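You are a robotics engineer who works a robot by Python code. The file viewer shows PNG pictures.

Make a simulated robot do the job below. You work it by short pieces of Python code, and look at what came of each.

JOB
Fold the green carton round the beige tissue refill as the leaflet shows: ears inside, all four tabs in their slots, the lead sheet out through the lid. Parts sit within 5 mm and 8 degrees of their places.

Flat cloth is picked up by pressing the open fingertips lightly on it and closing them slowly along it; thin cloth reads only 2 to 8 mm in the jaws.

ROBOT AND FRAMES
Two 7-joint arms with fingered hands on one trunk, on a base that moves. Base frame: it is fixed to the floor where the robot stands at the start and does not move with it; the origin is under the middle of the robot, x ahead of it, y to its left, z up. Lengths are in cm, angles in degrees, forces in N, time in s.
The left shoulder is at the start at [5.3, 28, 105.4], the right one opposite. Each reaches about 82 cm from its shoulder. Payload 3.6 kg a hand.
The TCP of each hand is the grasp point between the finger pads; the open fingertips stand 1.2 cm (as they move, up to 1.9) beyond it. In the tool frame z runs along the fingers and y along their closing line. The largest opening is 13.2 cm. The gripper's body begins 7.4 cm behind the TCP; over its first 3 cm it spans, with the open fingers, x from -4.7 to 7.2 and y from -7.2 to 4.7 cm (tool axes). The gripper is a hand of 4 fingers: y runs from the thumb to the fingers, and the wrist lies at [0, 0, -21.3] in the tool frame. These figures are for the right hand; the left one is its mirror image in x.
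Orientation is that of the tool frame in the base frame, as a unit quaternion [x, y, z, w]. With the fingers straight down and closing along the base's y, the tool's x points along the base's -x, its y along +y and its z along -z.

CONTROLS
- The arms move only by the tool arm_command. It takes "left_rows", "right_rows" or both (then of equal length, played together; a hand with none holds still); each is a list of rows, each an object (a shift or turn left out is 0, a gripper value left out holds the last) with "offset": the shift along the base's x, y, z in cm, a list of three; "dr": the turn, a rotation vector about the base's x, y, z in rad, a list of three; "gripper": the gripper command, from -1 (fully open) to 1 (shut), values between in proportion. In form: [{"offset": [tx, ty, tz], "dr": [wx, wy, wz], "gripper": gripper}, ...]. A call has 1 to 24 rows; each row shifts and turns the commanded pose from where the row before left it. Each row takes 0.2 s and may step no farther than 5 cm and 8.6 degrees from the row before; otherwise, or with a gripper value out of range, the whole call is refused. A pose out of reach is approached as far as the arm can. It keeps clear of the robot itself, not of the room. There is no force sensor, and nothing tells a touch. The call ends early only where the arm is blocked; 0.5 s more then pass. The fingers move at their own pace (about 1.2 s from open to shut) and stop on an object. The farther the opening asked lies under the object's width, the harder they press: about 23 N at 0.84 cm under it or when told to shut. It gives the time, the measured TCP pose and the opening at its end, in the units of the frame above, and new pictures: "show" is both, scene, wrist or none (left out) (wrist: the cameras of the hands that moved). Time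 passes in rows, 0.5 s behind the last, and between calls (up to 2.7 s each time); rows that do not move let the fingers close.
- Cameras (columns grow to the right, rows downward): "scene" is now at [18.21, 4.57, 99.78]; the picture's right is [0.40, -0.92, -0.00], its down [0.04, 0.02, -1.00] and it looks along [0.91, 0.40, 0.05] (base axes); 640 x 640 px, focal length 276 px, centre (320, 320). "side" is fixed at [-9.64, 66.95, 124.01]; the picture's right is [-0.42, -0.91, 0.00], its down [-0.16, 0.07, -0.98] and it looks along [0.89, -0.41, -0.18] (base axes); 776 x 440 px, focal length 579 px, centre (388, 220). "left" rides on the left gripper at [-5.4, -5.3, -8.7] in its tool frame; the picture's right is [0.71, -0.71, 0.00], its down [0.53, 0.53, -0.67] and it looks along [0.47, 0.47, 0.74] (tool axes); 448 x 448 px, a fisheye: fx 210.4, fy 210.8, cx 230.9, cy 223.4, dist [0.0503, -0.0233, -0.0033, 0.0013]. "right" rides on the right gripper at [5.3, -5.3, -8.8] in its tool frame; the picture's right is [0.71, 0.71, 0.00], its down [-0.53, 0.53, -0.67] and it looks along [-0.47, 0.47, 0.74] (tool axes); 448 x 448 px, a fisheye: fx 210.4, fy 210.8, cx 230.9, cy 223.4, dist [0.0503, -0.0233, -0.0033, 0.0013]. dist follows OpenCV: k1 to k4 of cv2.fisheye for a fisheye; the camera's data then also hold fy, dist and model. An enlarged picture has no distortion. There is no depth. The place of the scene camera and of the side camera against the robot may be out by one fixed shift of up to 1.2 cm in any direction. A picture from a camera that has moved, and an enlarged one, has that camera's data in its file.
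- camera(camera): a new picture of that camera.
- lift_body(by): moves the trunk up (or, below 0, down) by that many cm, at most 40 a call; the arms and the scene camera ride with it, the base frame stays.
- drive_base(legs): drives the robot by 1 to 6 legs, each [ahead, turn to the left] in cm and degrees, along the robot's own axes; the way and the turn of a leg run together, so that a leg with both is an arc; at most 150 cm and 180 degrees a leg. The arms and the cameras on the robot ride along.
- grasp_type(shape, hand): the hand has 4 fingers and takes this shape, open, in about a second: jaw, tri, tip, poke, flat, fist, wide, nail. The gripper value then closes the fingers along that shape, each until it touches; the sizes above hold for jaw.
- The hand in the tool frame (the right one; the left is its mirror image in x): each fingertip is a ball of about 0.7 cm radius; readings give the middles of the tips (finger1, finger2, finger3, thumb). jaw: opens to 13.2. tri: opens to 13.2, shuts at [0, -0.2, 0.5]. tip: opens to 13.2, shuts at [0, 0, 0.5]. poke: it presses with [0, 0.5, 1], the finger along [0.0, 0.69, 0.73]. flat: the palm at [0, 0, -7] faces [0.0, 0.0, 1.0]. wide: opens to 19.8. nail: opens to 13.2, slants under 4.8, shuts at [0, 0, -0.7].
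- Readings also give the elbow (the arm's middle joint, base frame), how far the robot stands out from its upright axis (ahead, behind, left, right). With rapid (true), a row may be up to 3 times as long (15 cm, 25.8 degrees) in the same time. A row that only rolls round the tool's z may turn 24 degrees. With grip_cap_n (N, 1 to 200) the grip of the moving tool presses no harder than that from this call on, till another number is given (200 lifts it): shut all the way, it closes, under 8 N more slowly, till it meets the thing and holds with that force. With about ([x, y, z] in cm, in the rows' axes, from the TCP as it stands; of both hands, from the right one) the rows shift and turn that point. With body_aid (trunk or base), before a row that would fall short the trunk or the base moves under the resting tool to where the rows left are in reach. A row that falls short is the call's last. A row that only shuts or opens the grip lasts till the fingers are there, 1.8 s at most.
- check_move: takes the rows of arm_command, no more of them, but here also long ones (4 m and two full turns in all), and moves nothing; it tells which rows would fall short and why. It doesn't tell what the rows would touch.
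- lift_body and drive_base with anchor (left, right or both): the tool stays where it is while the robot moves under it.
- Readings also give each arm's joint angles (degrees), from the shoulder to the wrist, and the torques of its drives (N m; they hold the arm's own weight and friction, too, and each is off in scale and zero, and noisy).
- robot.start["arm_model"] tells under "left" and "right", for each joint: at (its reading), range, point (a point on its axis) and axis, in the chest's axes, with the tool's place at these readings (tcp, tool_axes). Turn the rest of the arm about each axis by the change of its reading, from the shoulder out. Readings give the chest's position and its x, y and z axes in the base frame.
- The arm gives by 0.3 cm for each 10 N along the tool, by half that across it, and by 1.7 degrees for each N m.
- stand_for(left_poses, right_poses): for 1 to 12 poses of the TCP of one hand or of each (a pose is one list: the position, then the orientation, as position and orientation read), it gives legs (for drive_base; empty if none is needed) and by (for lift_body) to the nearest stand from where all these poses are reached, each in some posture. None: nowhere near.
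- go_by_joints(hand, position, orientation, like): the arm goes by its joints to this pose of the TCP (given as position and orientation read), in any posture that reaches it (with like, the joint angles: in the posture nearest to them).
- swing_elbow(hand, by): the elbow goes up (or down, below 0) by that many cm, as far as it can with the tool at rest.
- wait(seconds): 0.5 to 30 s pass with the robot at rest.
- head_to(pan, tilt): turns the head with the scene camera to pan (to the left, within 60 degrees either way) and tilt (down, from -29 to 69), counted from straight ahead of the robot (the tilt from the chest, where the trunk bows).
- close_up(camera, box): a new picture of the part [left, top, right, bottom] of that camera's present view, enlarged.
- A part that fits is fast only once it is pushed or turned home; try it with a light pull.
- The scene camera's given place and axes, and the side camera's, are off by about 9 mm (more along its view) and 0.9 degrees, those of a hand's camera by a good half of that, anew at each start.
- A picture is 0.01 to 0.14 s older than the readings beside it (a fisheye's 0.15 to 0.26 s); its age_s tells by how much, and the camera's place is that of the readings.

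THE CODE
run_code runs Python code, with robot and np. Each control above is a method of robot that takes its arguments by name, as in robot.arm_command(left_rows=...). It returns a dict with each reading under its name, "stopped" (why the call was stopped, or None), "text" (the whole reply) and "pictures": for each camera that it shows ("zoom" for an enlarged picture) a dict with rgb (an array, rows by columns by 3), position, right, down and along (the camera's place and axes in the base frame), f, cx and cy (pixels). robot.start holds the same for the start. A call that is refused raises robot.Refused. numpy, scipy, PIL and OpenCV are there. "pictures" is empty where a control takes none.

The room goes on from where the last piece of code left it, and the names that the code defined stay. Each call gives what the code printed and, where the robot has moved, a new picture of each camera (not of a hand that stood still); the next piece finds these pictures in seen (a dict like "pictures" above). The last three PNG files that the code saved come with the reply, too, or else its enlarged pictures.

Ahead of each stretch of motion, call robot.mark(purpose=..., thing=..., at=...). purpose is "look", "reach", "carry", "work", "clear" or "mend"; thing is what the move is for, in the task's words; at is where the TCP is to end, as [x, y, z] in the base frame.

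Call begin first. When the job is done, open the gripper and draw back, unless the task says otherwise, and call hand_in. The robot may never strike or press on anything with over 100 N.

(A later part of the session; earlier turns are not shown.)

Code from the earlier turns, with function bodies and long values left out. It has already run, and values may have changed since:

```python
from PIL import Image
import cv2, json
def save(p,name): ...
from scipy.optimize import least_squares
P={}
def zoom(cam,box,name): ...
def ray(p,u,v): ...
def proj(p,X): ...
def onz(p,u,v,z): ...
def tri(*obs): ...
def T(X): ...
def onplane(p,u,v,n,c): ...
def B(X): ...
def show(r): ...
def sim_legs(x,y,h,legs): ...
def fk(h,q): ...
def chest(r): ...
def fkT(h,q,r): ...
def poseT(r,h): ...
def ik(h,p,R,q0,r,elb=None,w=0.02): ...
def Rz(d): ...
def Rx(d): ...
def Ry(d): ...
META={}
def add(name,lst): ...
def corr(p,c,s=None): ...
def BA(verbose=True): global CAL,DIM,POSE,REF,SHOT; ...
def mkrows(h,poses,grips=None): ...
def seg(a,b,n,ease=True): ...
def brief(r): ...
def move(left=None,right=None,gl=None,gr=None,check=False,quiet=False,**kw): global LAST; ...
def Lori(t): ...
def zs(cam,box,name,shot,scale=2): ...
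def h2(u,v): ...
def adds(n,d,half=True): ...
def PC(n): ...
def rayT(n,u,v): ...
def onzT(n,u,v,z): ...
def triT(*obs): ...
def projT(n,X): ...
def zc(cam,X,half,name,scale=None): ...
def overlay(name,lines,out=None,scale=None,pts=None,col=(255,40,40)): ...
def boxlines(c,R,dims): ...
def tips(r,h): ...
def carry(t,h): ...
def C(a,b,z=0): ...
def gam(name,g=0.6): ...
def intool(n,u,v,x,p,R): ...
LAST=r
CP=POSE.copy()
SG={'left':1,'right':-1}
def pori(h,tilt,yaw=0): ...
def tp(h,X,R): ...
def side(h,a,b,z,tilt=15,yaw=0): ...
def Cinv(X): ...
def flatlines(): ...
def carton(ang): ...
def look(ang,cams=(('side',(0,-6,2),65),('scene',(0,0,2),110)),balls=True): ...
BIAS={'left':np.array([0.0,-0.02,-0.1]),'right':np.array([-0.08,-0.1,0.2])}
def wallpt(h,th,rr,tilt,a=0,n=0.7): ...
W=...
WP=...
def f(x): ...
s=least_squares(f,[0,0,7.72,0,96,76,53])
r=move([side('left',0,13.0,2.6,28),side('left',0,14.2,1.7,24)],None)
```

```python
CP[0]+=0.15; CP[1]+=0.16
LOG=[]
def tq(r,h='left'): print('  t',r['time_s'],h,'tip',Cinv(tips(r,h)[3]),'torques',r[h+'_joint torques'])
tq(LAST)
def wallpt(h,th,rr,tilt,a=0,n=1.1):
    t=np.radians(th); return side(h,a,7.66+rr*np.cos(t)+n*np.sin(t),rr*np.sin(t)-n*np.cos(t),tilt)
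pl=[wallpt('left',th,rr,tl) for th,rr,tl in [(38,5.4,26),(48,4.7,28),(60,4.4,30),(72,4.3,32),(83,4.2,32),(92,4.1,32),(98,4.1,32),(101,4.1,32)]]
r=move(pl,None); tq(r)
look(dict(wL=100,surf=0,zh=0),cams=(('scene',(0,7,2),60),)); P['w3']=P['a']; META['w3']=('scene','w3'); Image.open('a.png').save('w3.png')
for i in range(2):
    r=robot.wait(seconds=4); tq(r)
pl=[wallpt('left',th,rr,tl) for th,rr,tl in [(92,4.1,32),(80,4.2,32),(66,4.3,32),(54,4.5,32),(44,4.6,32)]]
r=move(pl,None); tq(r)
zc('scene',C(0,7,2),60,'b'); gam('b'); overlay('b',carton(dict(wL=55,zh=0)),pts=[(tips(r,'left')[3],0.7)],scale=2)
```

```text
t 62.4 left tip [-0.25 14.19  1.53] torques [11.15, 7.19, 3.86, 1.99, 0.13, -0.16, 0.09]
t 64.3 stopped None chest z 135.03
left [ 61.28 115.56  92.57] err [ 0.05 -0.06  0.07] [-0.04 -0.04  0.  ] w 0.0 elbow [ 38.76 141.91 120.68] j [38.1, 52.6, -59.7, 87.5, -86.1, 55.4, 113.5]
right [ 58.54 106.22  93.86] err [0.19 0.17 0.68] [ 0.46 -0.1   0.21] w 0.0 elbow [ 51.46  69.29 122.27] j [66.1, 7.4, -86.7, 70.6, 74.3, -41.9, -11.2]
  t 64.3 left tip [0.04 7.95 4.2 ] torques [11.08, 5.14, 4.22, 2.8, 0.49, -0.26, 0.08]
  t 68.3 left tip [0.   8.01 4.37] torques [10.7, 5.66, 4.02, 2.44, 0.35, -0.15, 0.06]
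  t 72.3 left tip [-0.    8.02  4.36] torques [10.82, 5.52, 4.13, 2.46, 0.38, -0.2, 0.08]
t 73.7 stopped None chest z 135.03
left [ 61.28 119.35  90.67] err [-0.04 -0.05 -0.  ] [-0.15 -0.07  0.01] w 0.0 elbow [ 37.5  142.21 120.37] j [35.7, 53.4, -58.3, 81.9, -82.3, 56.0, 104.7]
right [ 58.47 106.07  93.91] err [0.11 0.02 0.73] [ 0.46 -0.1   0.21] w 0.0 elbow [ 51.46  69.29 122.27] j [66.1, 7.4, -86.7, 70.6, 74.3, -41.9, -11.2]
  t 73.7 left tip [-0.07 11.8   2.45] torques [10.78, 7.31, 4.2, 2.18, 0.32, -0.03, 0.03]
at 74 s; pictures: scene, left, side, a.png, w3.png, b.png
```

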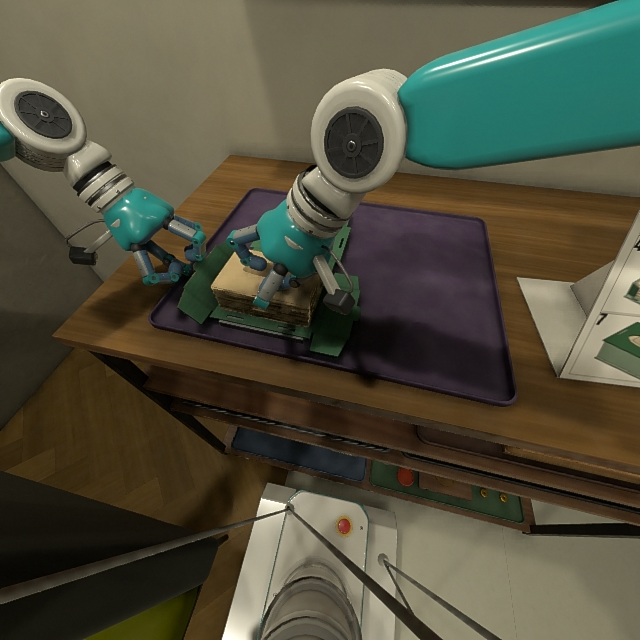

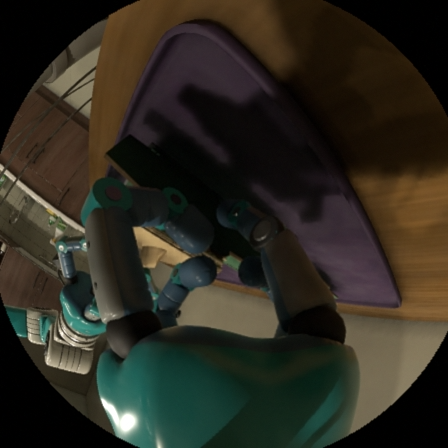

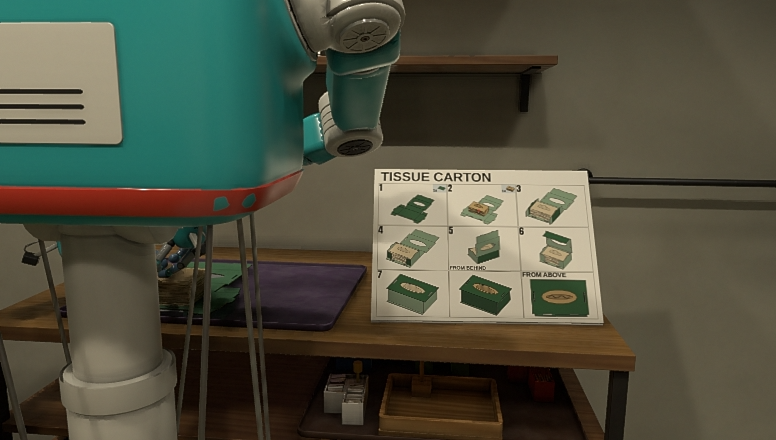

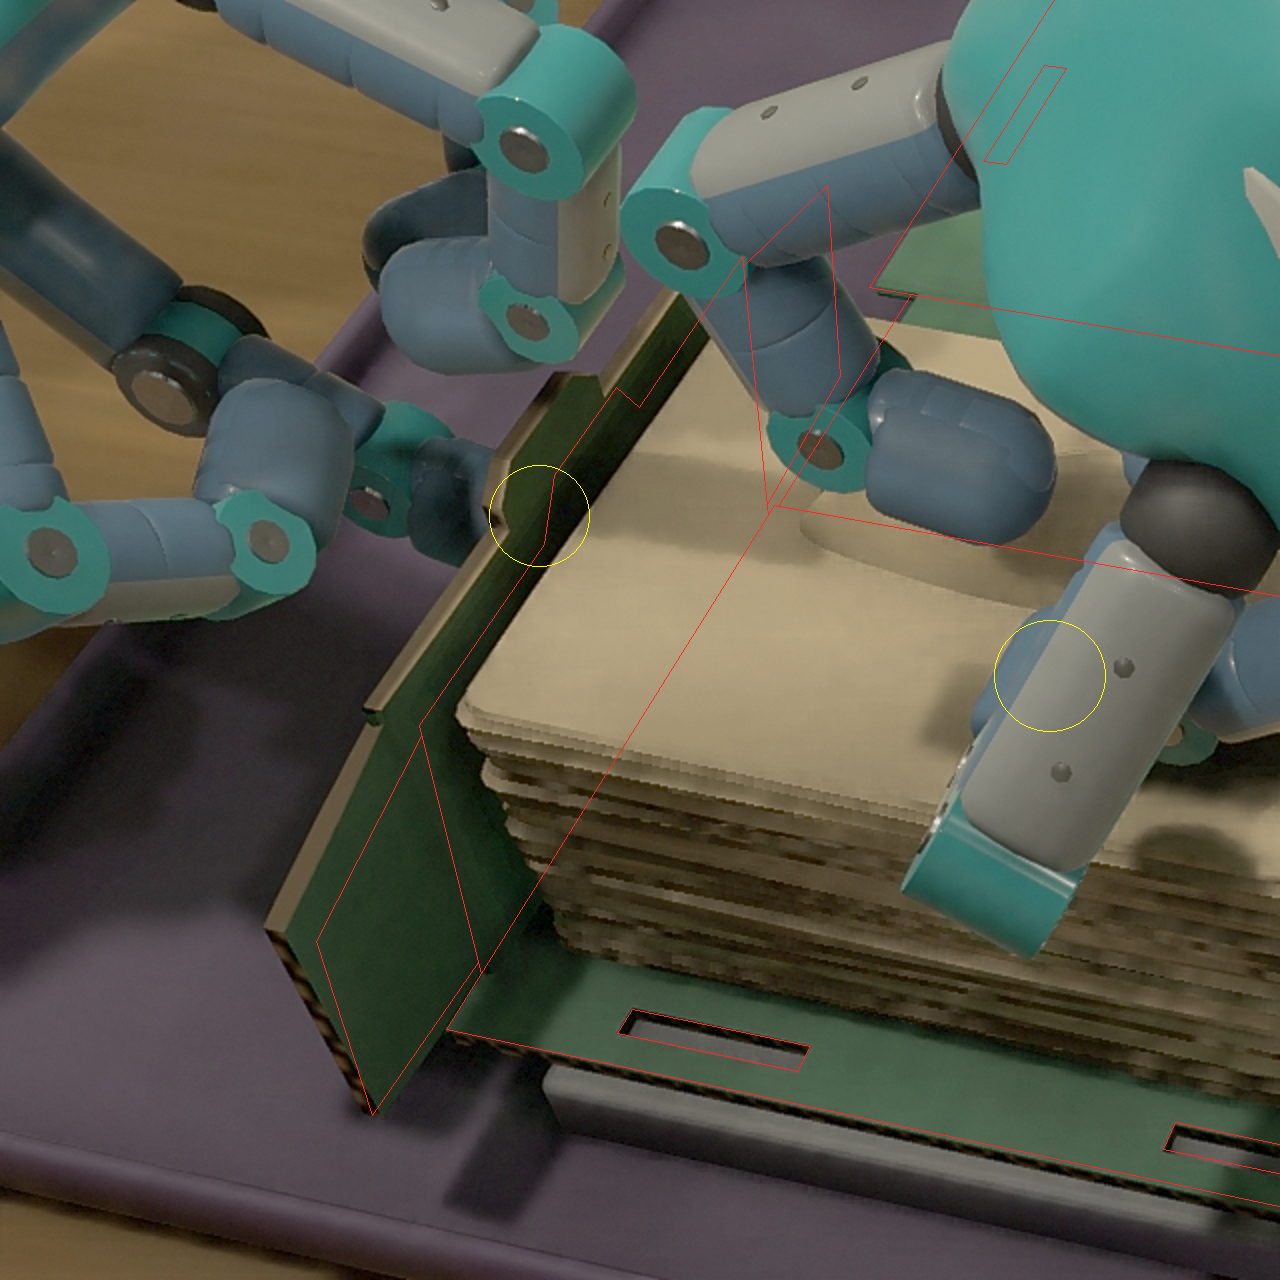

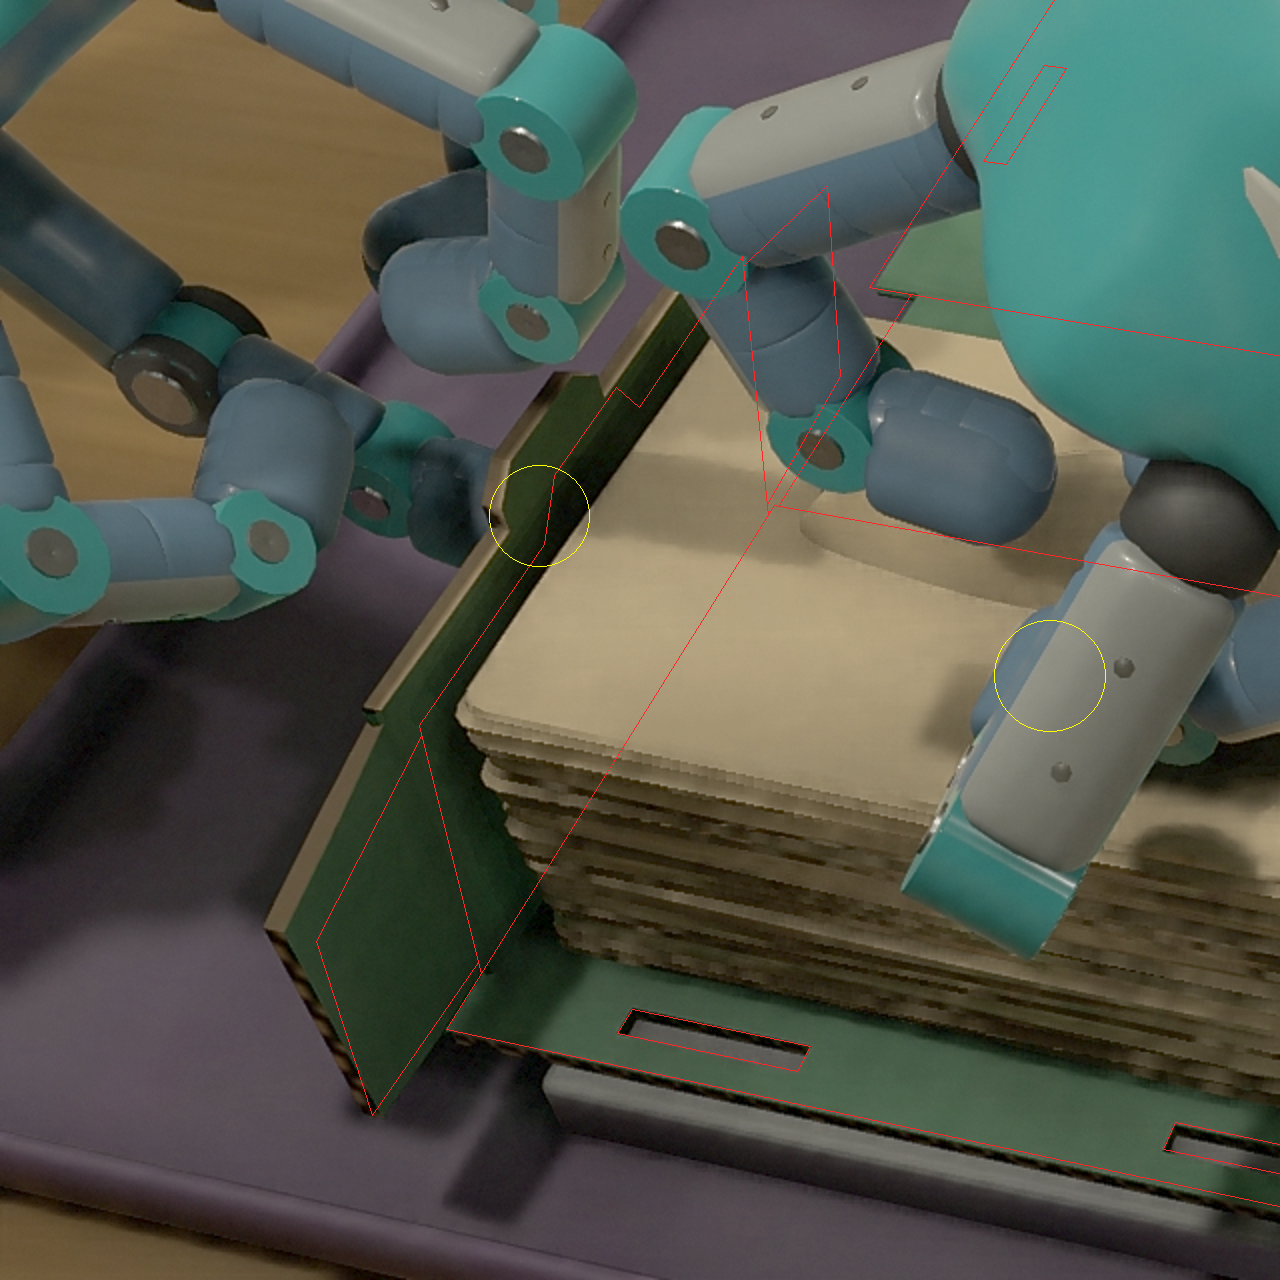

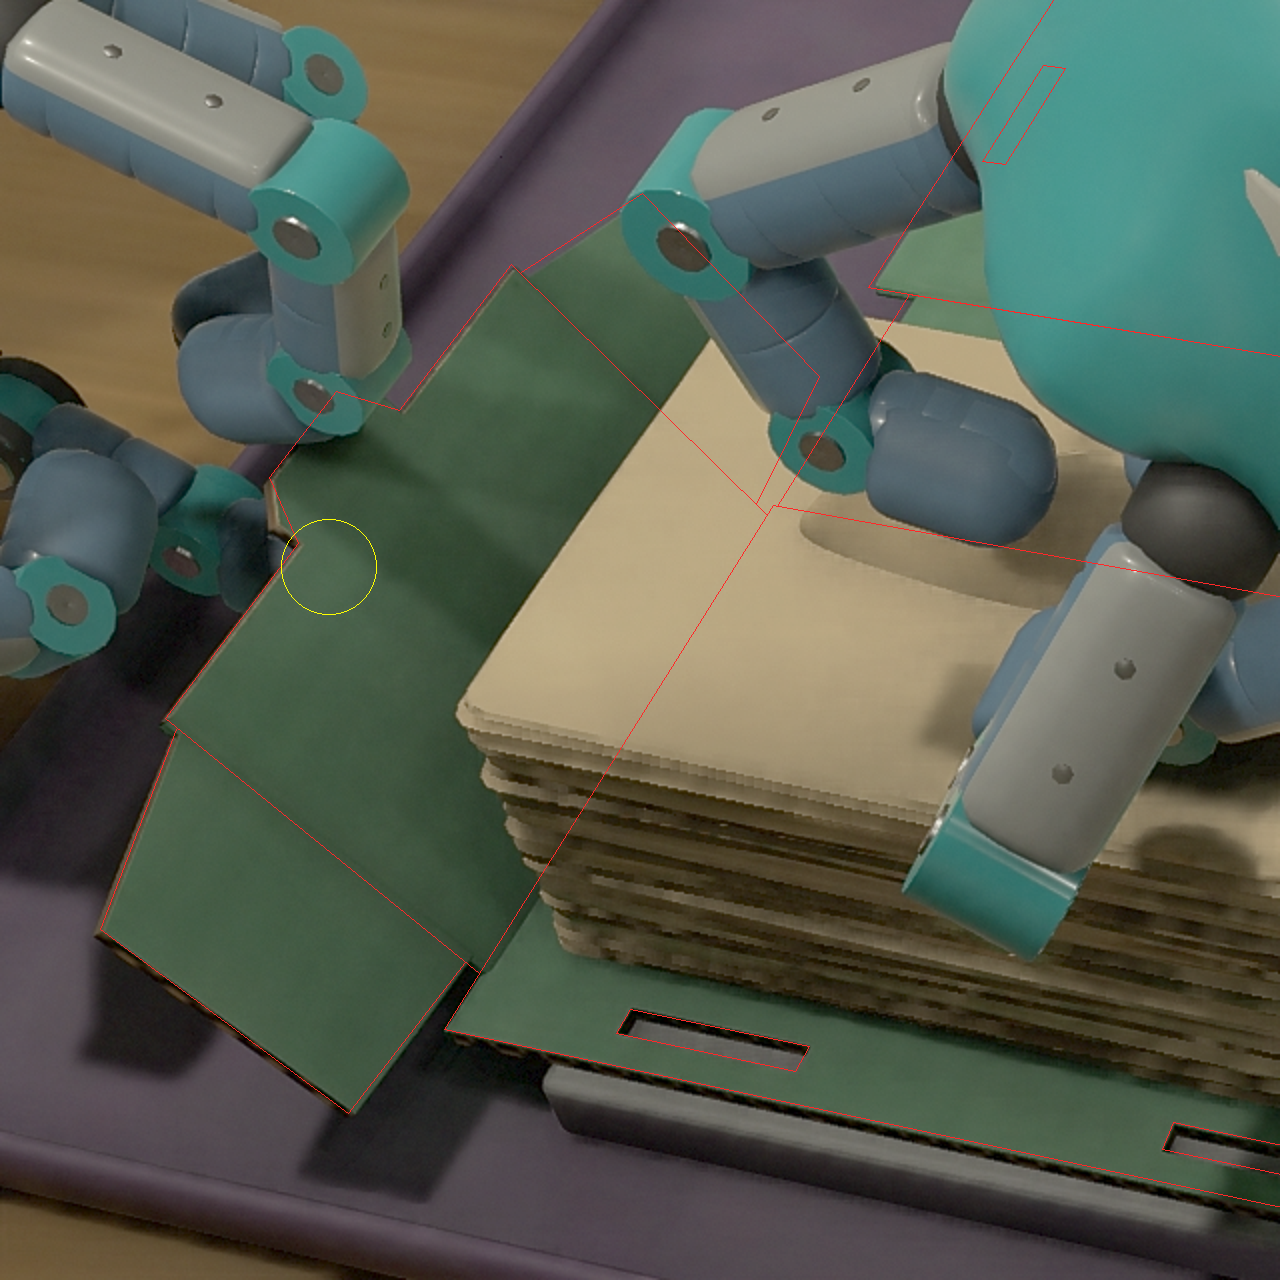

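```python
def wall_angle(name,s=1,lo=20,hi=115,show=False):
    """edge fit of side wall outline"""
    g=cv2.GaussianBlur(P[name]['rgb'].astype(np.float32),(0,0),1.0)
    gm=np.sqrt(sum(cv2.Sobel(g[...,c],cv2.CV_32F,1,0)**2+cv2.Sobel(g[...,c],cv2.CV_32F,0,1)**2 for c in range(3)))
    ol=np.array([(-7.78,8.22),(-7.78,12.14),(-4.88,12.85),(-4.86,13.04),(-1.43,13.04)]); pts=np.concatenate([np.linspace(ol[i],ol[i+1],30) for i in range(4)])
    best=[]
    for th in np.arange(lo,hi,0.5):
        X=(np.c_[pts[:,0],s*(pts[:,1]-7.7),0*pts[:,0]]@Rx(s*th).T)+[0,s*7.7,0]
        uv=projT(name,np.array([C(*x) for x in X])); uv=np.clip(uv,0,639)
        best.append((gm[uv[:,1].round().astype(int),uv[:,0].round().astype(int)].mean(),th))
    return sorted(best)[::-1][:3]
print(wall_angle('b'),wall_angle('w3'))
r=robot.wait(seconds=4); LAST=r
zc('scene',C(0,7,2),60,'a'); gam('a'); overlay('a',carton(dict(wL=55,zh=0)),pts=[(tips(r,'left')[3],0.7)],scale=2); print(wall_angle('a'))
```

```text
[(np.float32(190.30582), np.float64(54.0)), (np.float32(184.44052), np.float64(54.5)), (np.float32(171.79869), np.float64(53.5))] [(np.float32(142.86888), np.float64(94.0)), (np.float32(129.92787), np.float64(91.0)), (np.float32(123.88669), np.float64(102.5))]
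[(np.float32(189.8751), np.float64(54.0)), (np.float32(182.2292), np.float64(54.5)), (np.float32(172.05046), np.float64(53.5))]
at 78 s; pictures: scene, side, a.png
```

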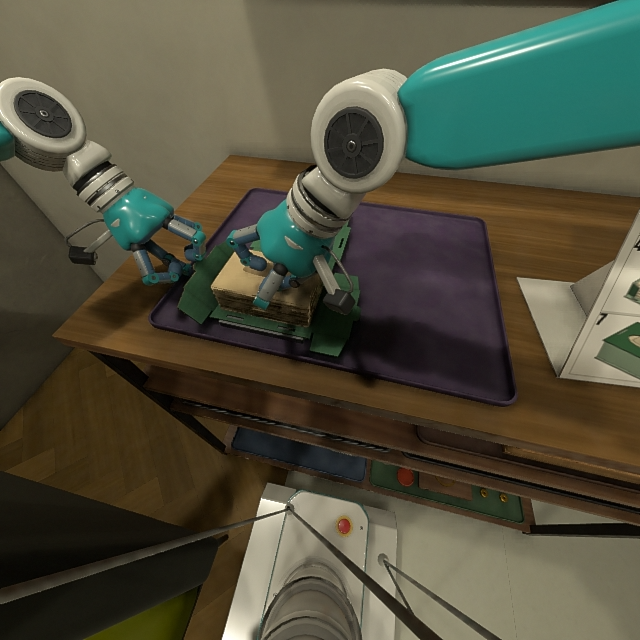

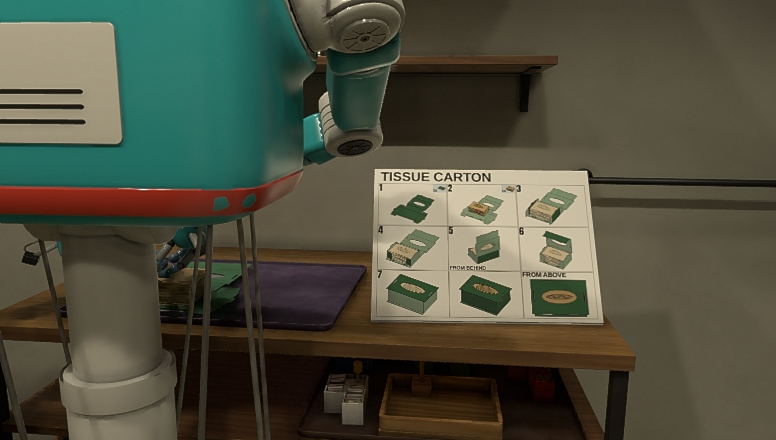

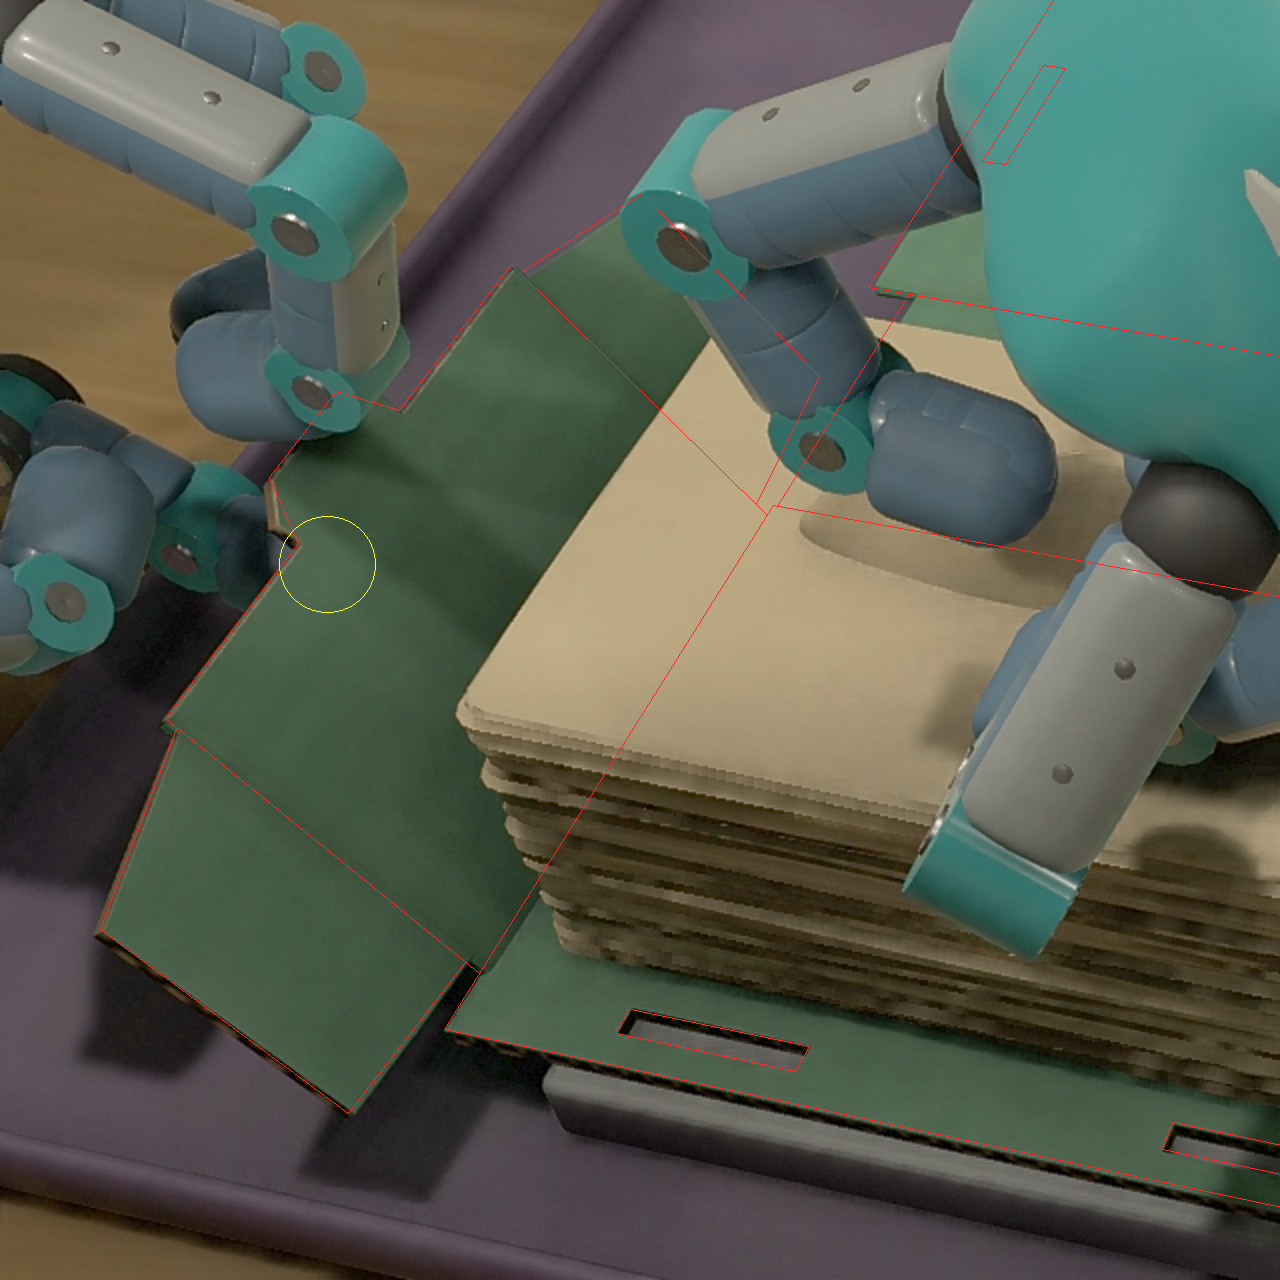

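```python
def wallpt(h,th,rr,tilt,a=0,n=0.68):
    t=np.radians(th); return side(h,a,7.66+rr*np.cos(t)+n*np.sin(t),rr*np.sin(t)-n*np.cos(t),tilt)
pl=[wallpt('left',th,rr,32) for th,rr in [(52,4.5),(66,4.4),(79,4.3),(90,4.2),(97,4.1),(101.5,4.1)]]
r=move(pl,None); tq(r)
zc('scene',C(0,7,2),60,'a'); gam('a'); print(wall_angle('a',lo=80))
r=robot.wait(seconds=30); LAST=r; tq(r)
zc('scene',C(0,7,2),60,'a'); gam('a'); overlay('a',carton(dict(wL=100,zh=0)),pts=[(tips(r,'left')[3],0.7)],scale=2); print(wall_angle('a',lo=80))
pl=[wallpt('left',th,rr,32) for th,rr in [(92,4.1),(78,4.2),(64,4.3),(52,4.5)]]
r=move(pl,None); tq(r)
zc('scene',C(0,7,2),60,'b'); gam('b'); w=wall_angle('b'); print(w); overlay('b',carton(dict(wL=w[0][1],zh=0)),pts=[(tips(r,'left')[3],0.7)],scale=2)
```

```text
t 79.3 stopped None chest z 135.03
left [ 61.17 115.22  92.4 ] err [-0.05  0.05 -0.02] [-0.02 -0.12  0.14] w 0.0 elbow [ 38.87 141.61 120.68] j [38.3, 52.1, -60.1, 87.5, -86.5, 55.2, 114.1]
right [ 58.46 106.07  93.92] err [0.1  0.02 0.74] [ 0.46 -0.1   0.21] w 0.0 elbow [ 51.46  69.29 122.27] j [66.1, 7.4, -86.7, 70.6, 74.3, -41.9, -11.2]
  t 79.3 left tip [0.01 7.6  4.06] torques [11.24, 3.91, 4.05, 3.07, 0.62, -0.39, 0.07]
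[(np.float32(148.41571), np.float64(99.0)), (np.float32(142.8028), np.float64(99.5)), (np.float32(139.72061), np.float64(96.0))]
  t 109.3 left tip [-0.07  7.66  4.08] torques [11.06, 4.0, 4.25, 3.25, 0.73, -0.38, 0.08]
[(np.float32(153.39005), np.float64(96.5)), (np.float32(143.64021), np.float64(99.5)), (np.float32(135.83919), np.float64(100.0))]
t 110.6 stopped None chest z 135.03
left [ 61.43 118.57  91.29] err [ 0.13 -0.06 -0.11] [-0.05 -0.01  0.11] w 0.0 elbow [ 38.07 142.18 120.56] j [36.4, 53.6, -58.6, 83.3, -82.8, 56.1, 106.6]
right [ 58.53 106.16  93.84] err [0.18 0.1  0.66] [0.54 0.04 0.24] w 0.0 elbow [ 51.08  68.72 122.46] j [66.1, 7.4, -86.7, 70.6, 74.3, -41.9, -11.2]
  t 110.6 left tip [ 0.1  11.04  2.99] torques [10.64, 6.16, 4.18, 2.19, 0.21, -0.08, 0.11]
[(np.float32(169.57881), np.float64(58.5)), (np.float32(166.67024), np.float64(58.0)), (np.float32(151.75314), np.float64(59.0))]
at 111 s; pictures: scene, left, side, a.png, b.png
```

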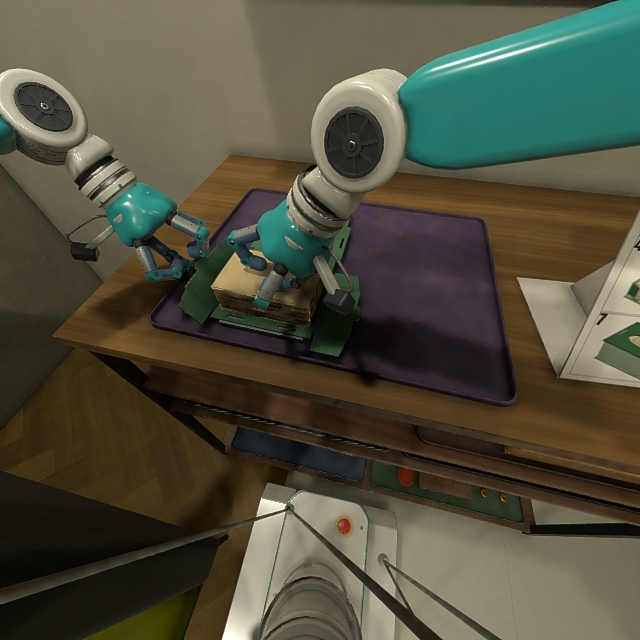

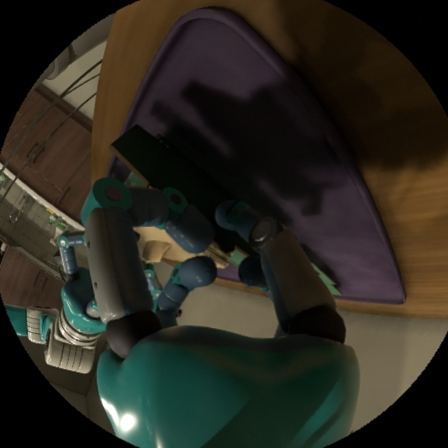

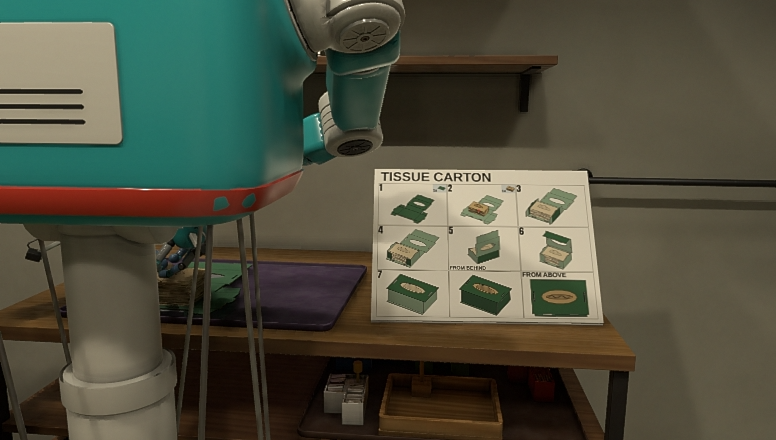

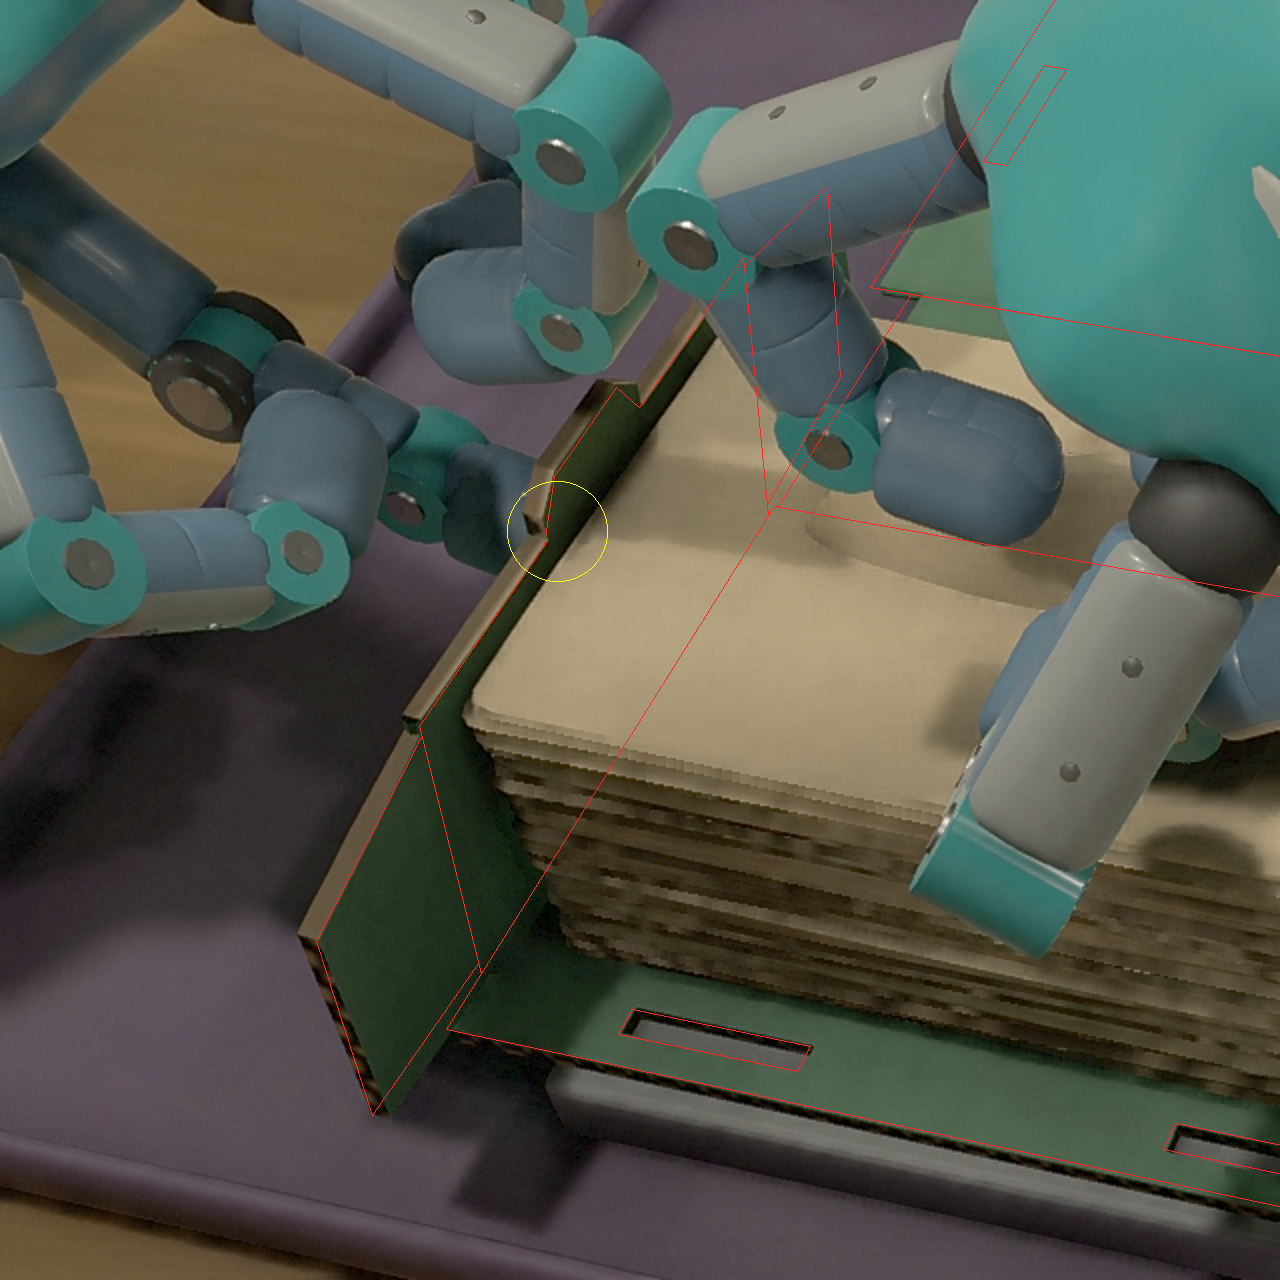

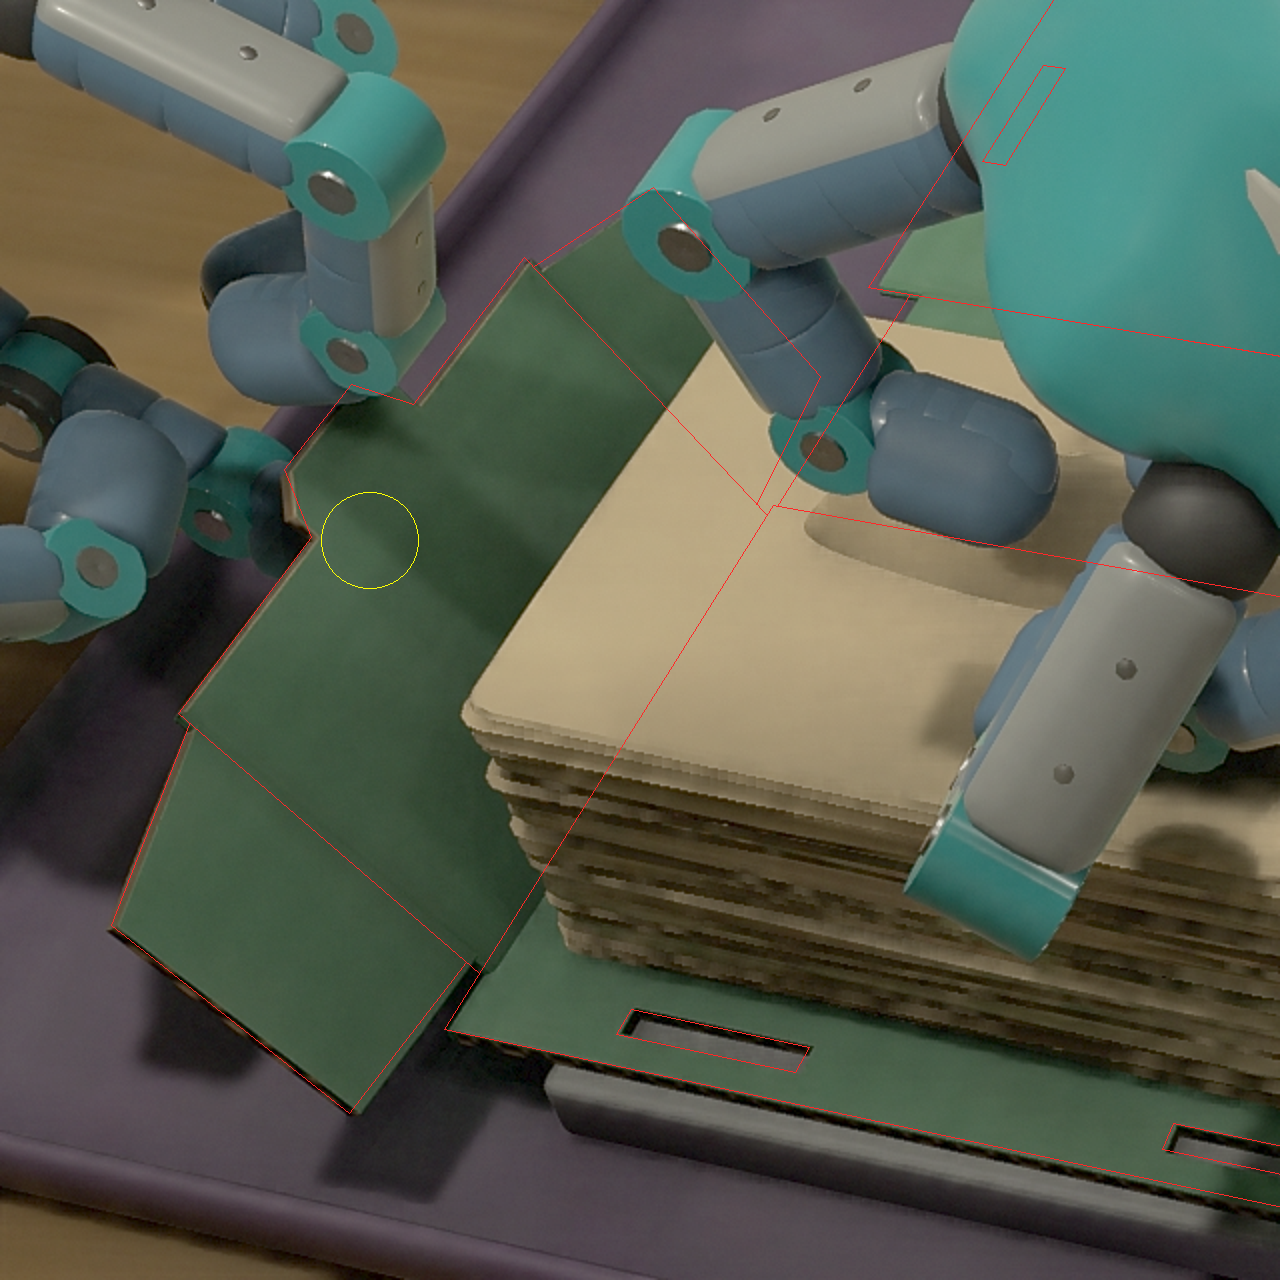

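```python
CP[1]-=0.05
pl=[side('left',*x) for x in [(0,11.7,3.2,32),(-0.4,12.4,4.6,32),(-1.0,12.0,6.6,31),(-1.6,9.6,7.5,30),(-2.2,6.4,7.5,30),(-2.5,3.5,7.2,30),(-2.6,1.6,6.7,30),(-2.6,0.9,6.1,30),(-2.6,0.9,5.6,30),(-2.6,0.9,5.35,30)]]
pr=[side('right',*x) for x in [(-2.7,1.1,6.2,30),(-2.5,2.5,7.1,29),(-2.0,5.5,7.5,27),(-1.4,9.0,7.0,24),(-0.8,12.2,5.6,21),(-0.3,14.2,3.6,18),(0,14.9,1.8,16),(0,15.0,0.6,15),(0,14.95,-0.15,15),(0,14.9,-0.45,15)]]
move(pl,pr,check=True)
robot.mark(purpose='reach',thing="carton's right side wall",at=list(B(pr[-1][0])))
r=move(pl,pr); tq(r); tq(r,'right')
look(dict(wL=59,zh=-0.0),cams=(('side',(0,-10,1),65),('scene',(0,-5,2),90),('right',(0,-14,0),55)))
```

```text
every row is in reach
left fingertips at the last pose, as now bent (base frame): [[104.0, 66.9, 96.0], [104.7, 64.5, 96.9], [107.2, 64.9, 96.0], [104.7, 64.5, 93.2]]
right fingertips at the last pose, as now bent (base frame): [[96.8, 49.7, 90.4], [99.4, 50.4, 90.9], [100.0, 47.8, 90.4], [98.8, 49.4, 87.4]]
t 113.1 stopped None chest z 135.02
left [ 58.49 108.57  93.76] err [0.01 0.01 0.13] [-0.04  0.26 -0.07] w 0.0 elbow [ 40.5  139.83 120.54] j [40.9, 48.7, -64.1, 97.9, -98.5, 54.4, 133.0]
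right [60.9  92.09 87.84] err [ 0.09 -0.14  0.24] [ 0.37  0.11 -0.01] w 0.0 elbow [ 51.7   62.68 122.5 ] j [63.8, 18.6, -92.7, 73.8, 75.1, -48.7, -16.2]
  t 113.1 left tip [-2.59  0.93  5.67] torques [9.72, 4.63, 3.54, 2.69, 0.18, -0.1, 0.09]
  t 113.1 right tip [  0.21 -15.1   -0.4 ] torques [10.58, 1.7, 6.65, 1.05, 0.21, 0.04, 0.03]
at 113 s; pictures: scene, right, left, side, a.png, b.png, c.png
```

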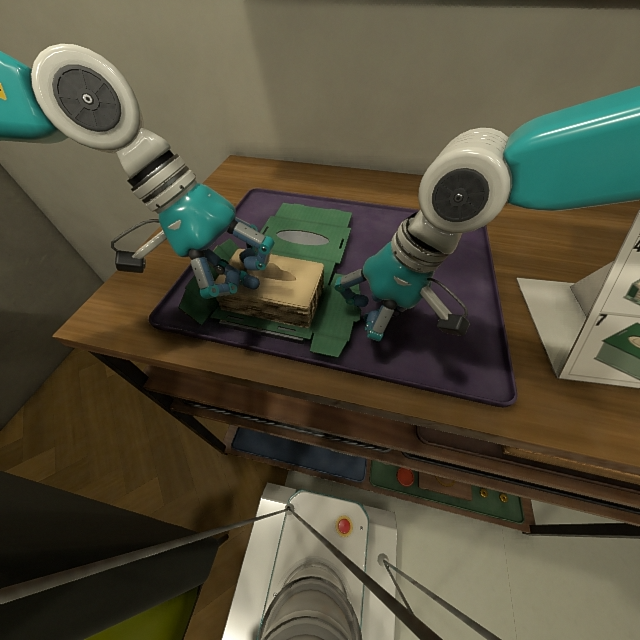

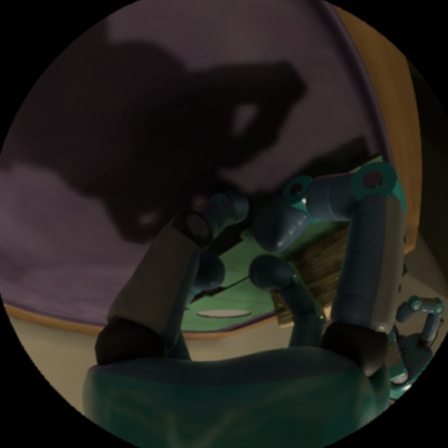

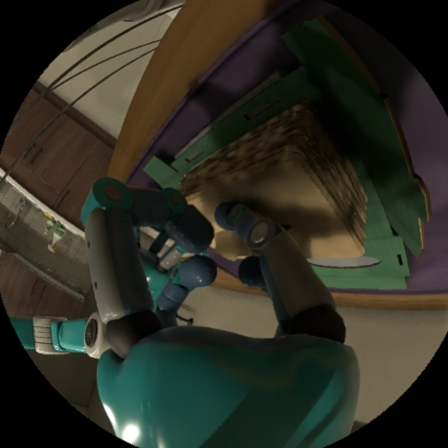

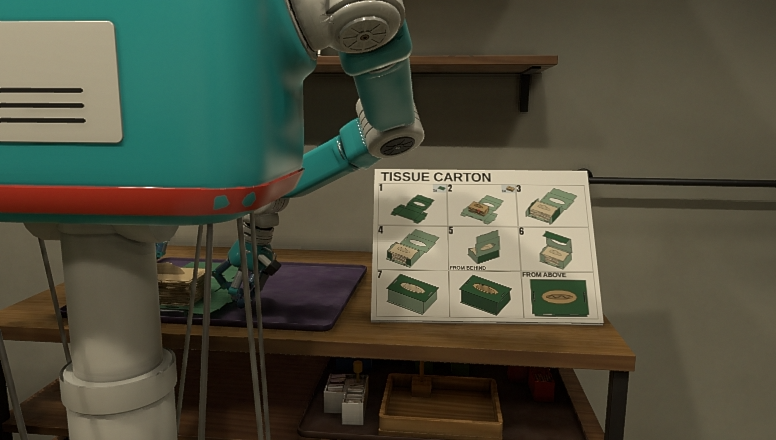

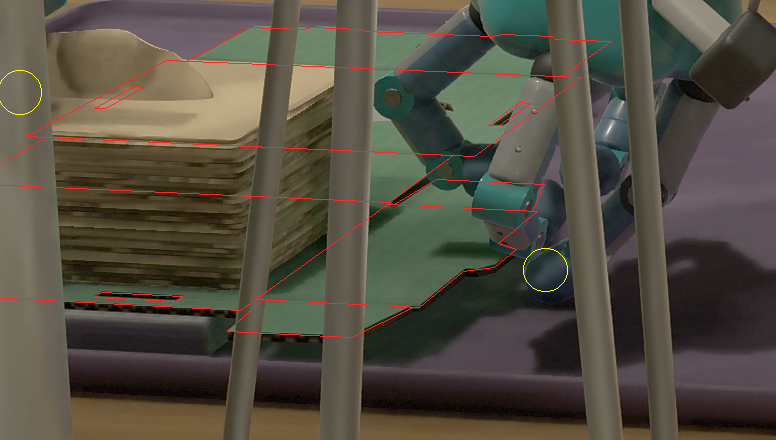

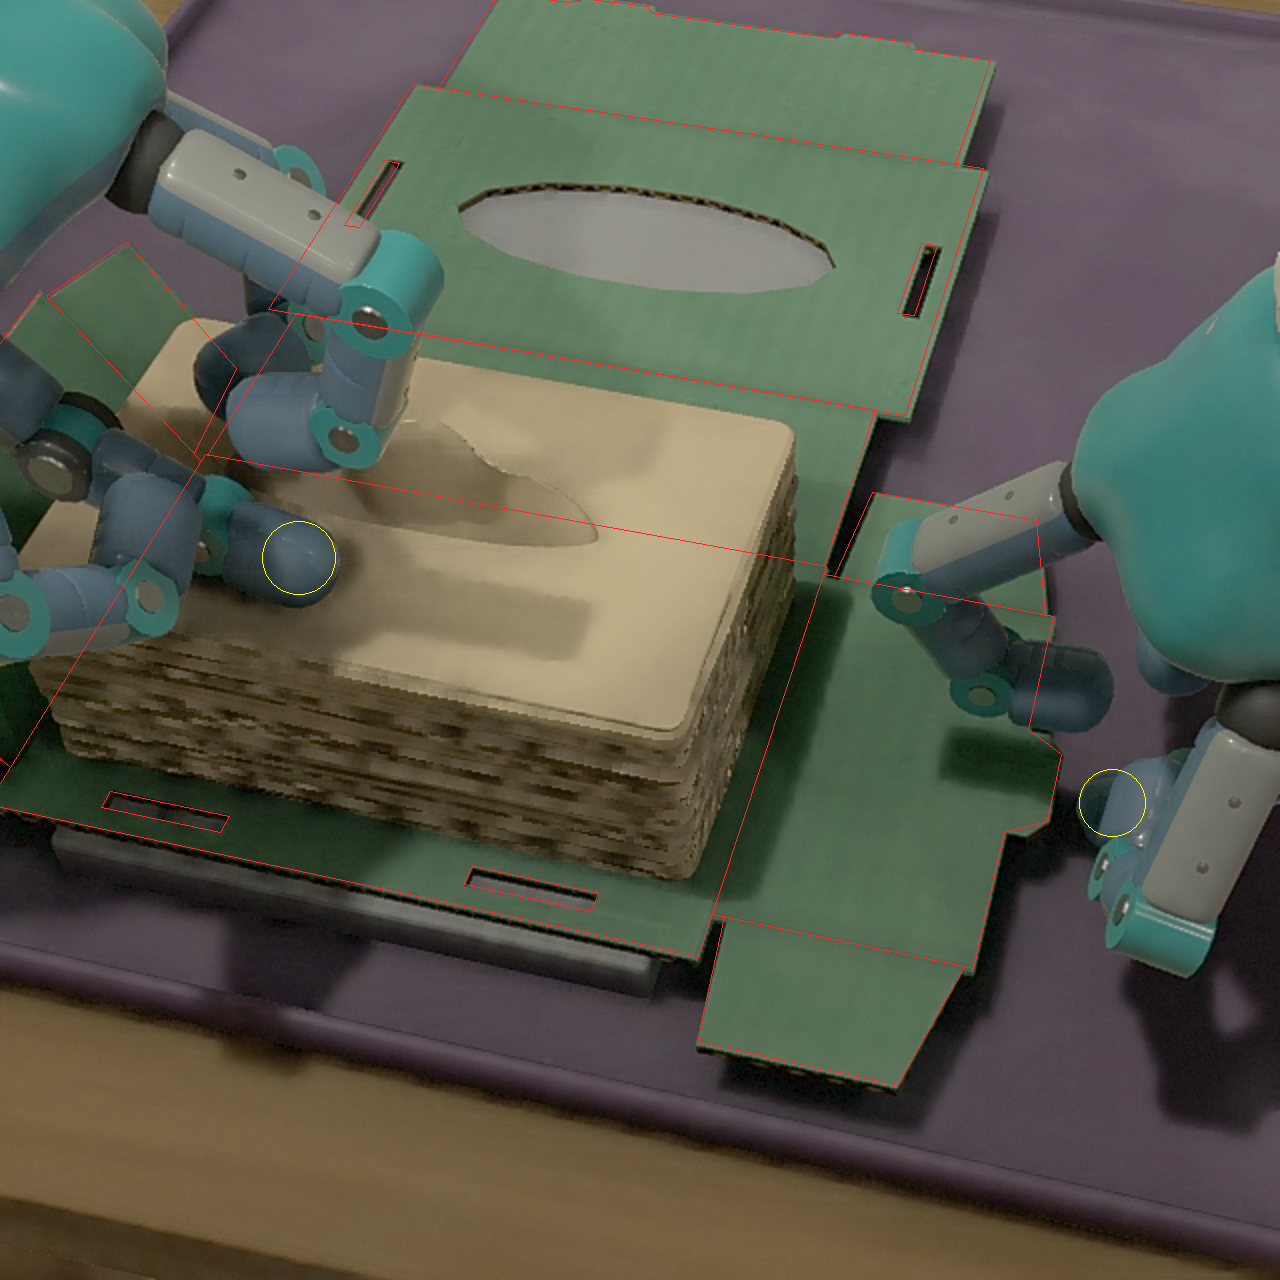

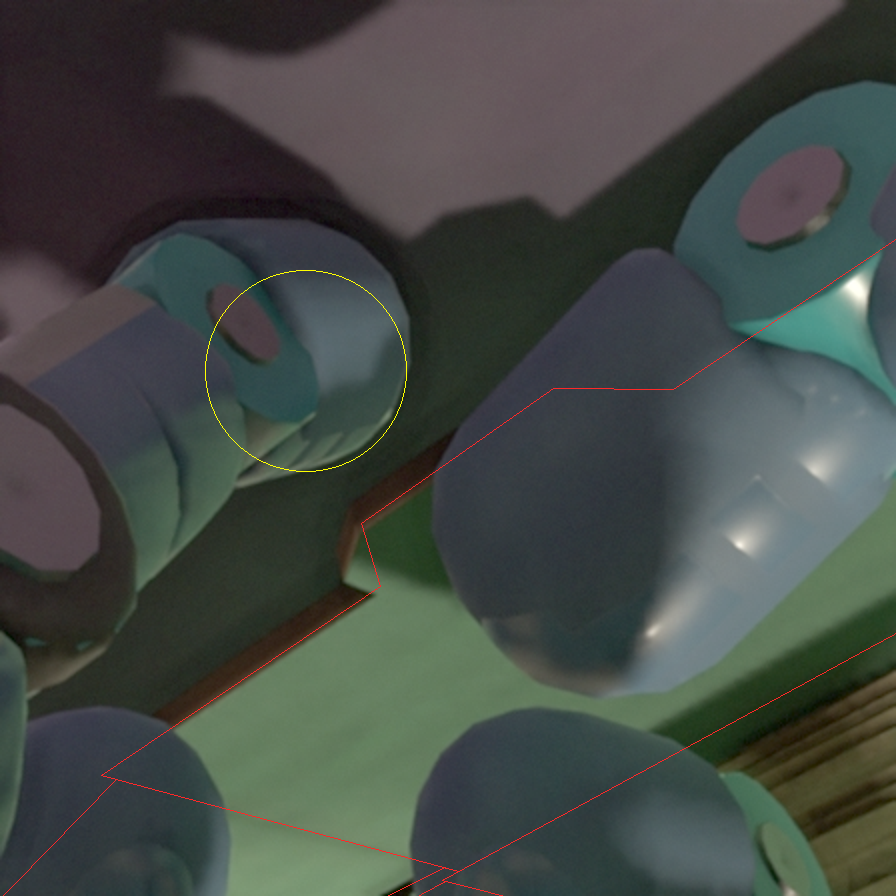

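```python
BIAS['right']=np.array([0.05,-0.14,0.22])
pr=[side('right',0,b,z,15) for b,z in [(14.6,-0.53),(14.2,-0.55),(14.0,-0.25),(13.8,0.25),(13.4,0.95),(12.8,1.75)]]+[wallpt('right',th,rr,tl) for th,rr,tl in [(38,5.2,18),(50,4.8,22),(63,4.5,26),(76,4.3,29),(87,4.2,31),(95,4.1,32),(99,4.1,32)]]
pr+=[pr[-1]]*8
robot.mark(purpose='work',thing="carton's right side wall",at=list(B(pr[-1][0])))
r=move(None,pr); tq(r); tq(r,'right')
look(dict(wL=59,wR=99,zh=0.07),cams=(('side',(0,-7,2),65),('scene',(0,-3,2),90)))
```

```text
t 117.4 stopped None chest z 135.01
left [ 58.57 108.56  93.87] err [0.09 0.   0.24] [-0.12  0.12 -0.03] w 0.0 elbow [ 40.5  139.83 120.54] j [40.9, 48.9, -64.0, 98.0, -98.4, 54.5, 133.0]
right [60.71 98.95 92.34] err [-0.12 -0.39  0.24] [ 0.16 -0.3  -0.01] w 0.0 elbow [ 51.38  62.55 121.78] j [62.2, 18.3, -86.3, 76.3, 77.5, -38.8, -19.5]
  t 117.4 left tip [-2.46  1.05  5.64] torques [9.05, 4.27, 2.68, 1.96, 0.04, 0.03, 0.07]
  t 117.4 right tip [-0.19 -7.95  4.03] torques [11.0, -0.96, 7.58, 1.8, 0.33, 0.73, 0.05]
at 117 s; pictures: scene, right, side, a.png, b.png
```

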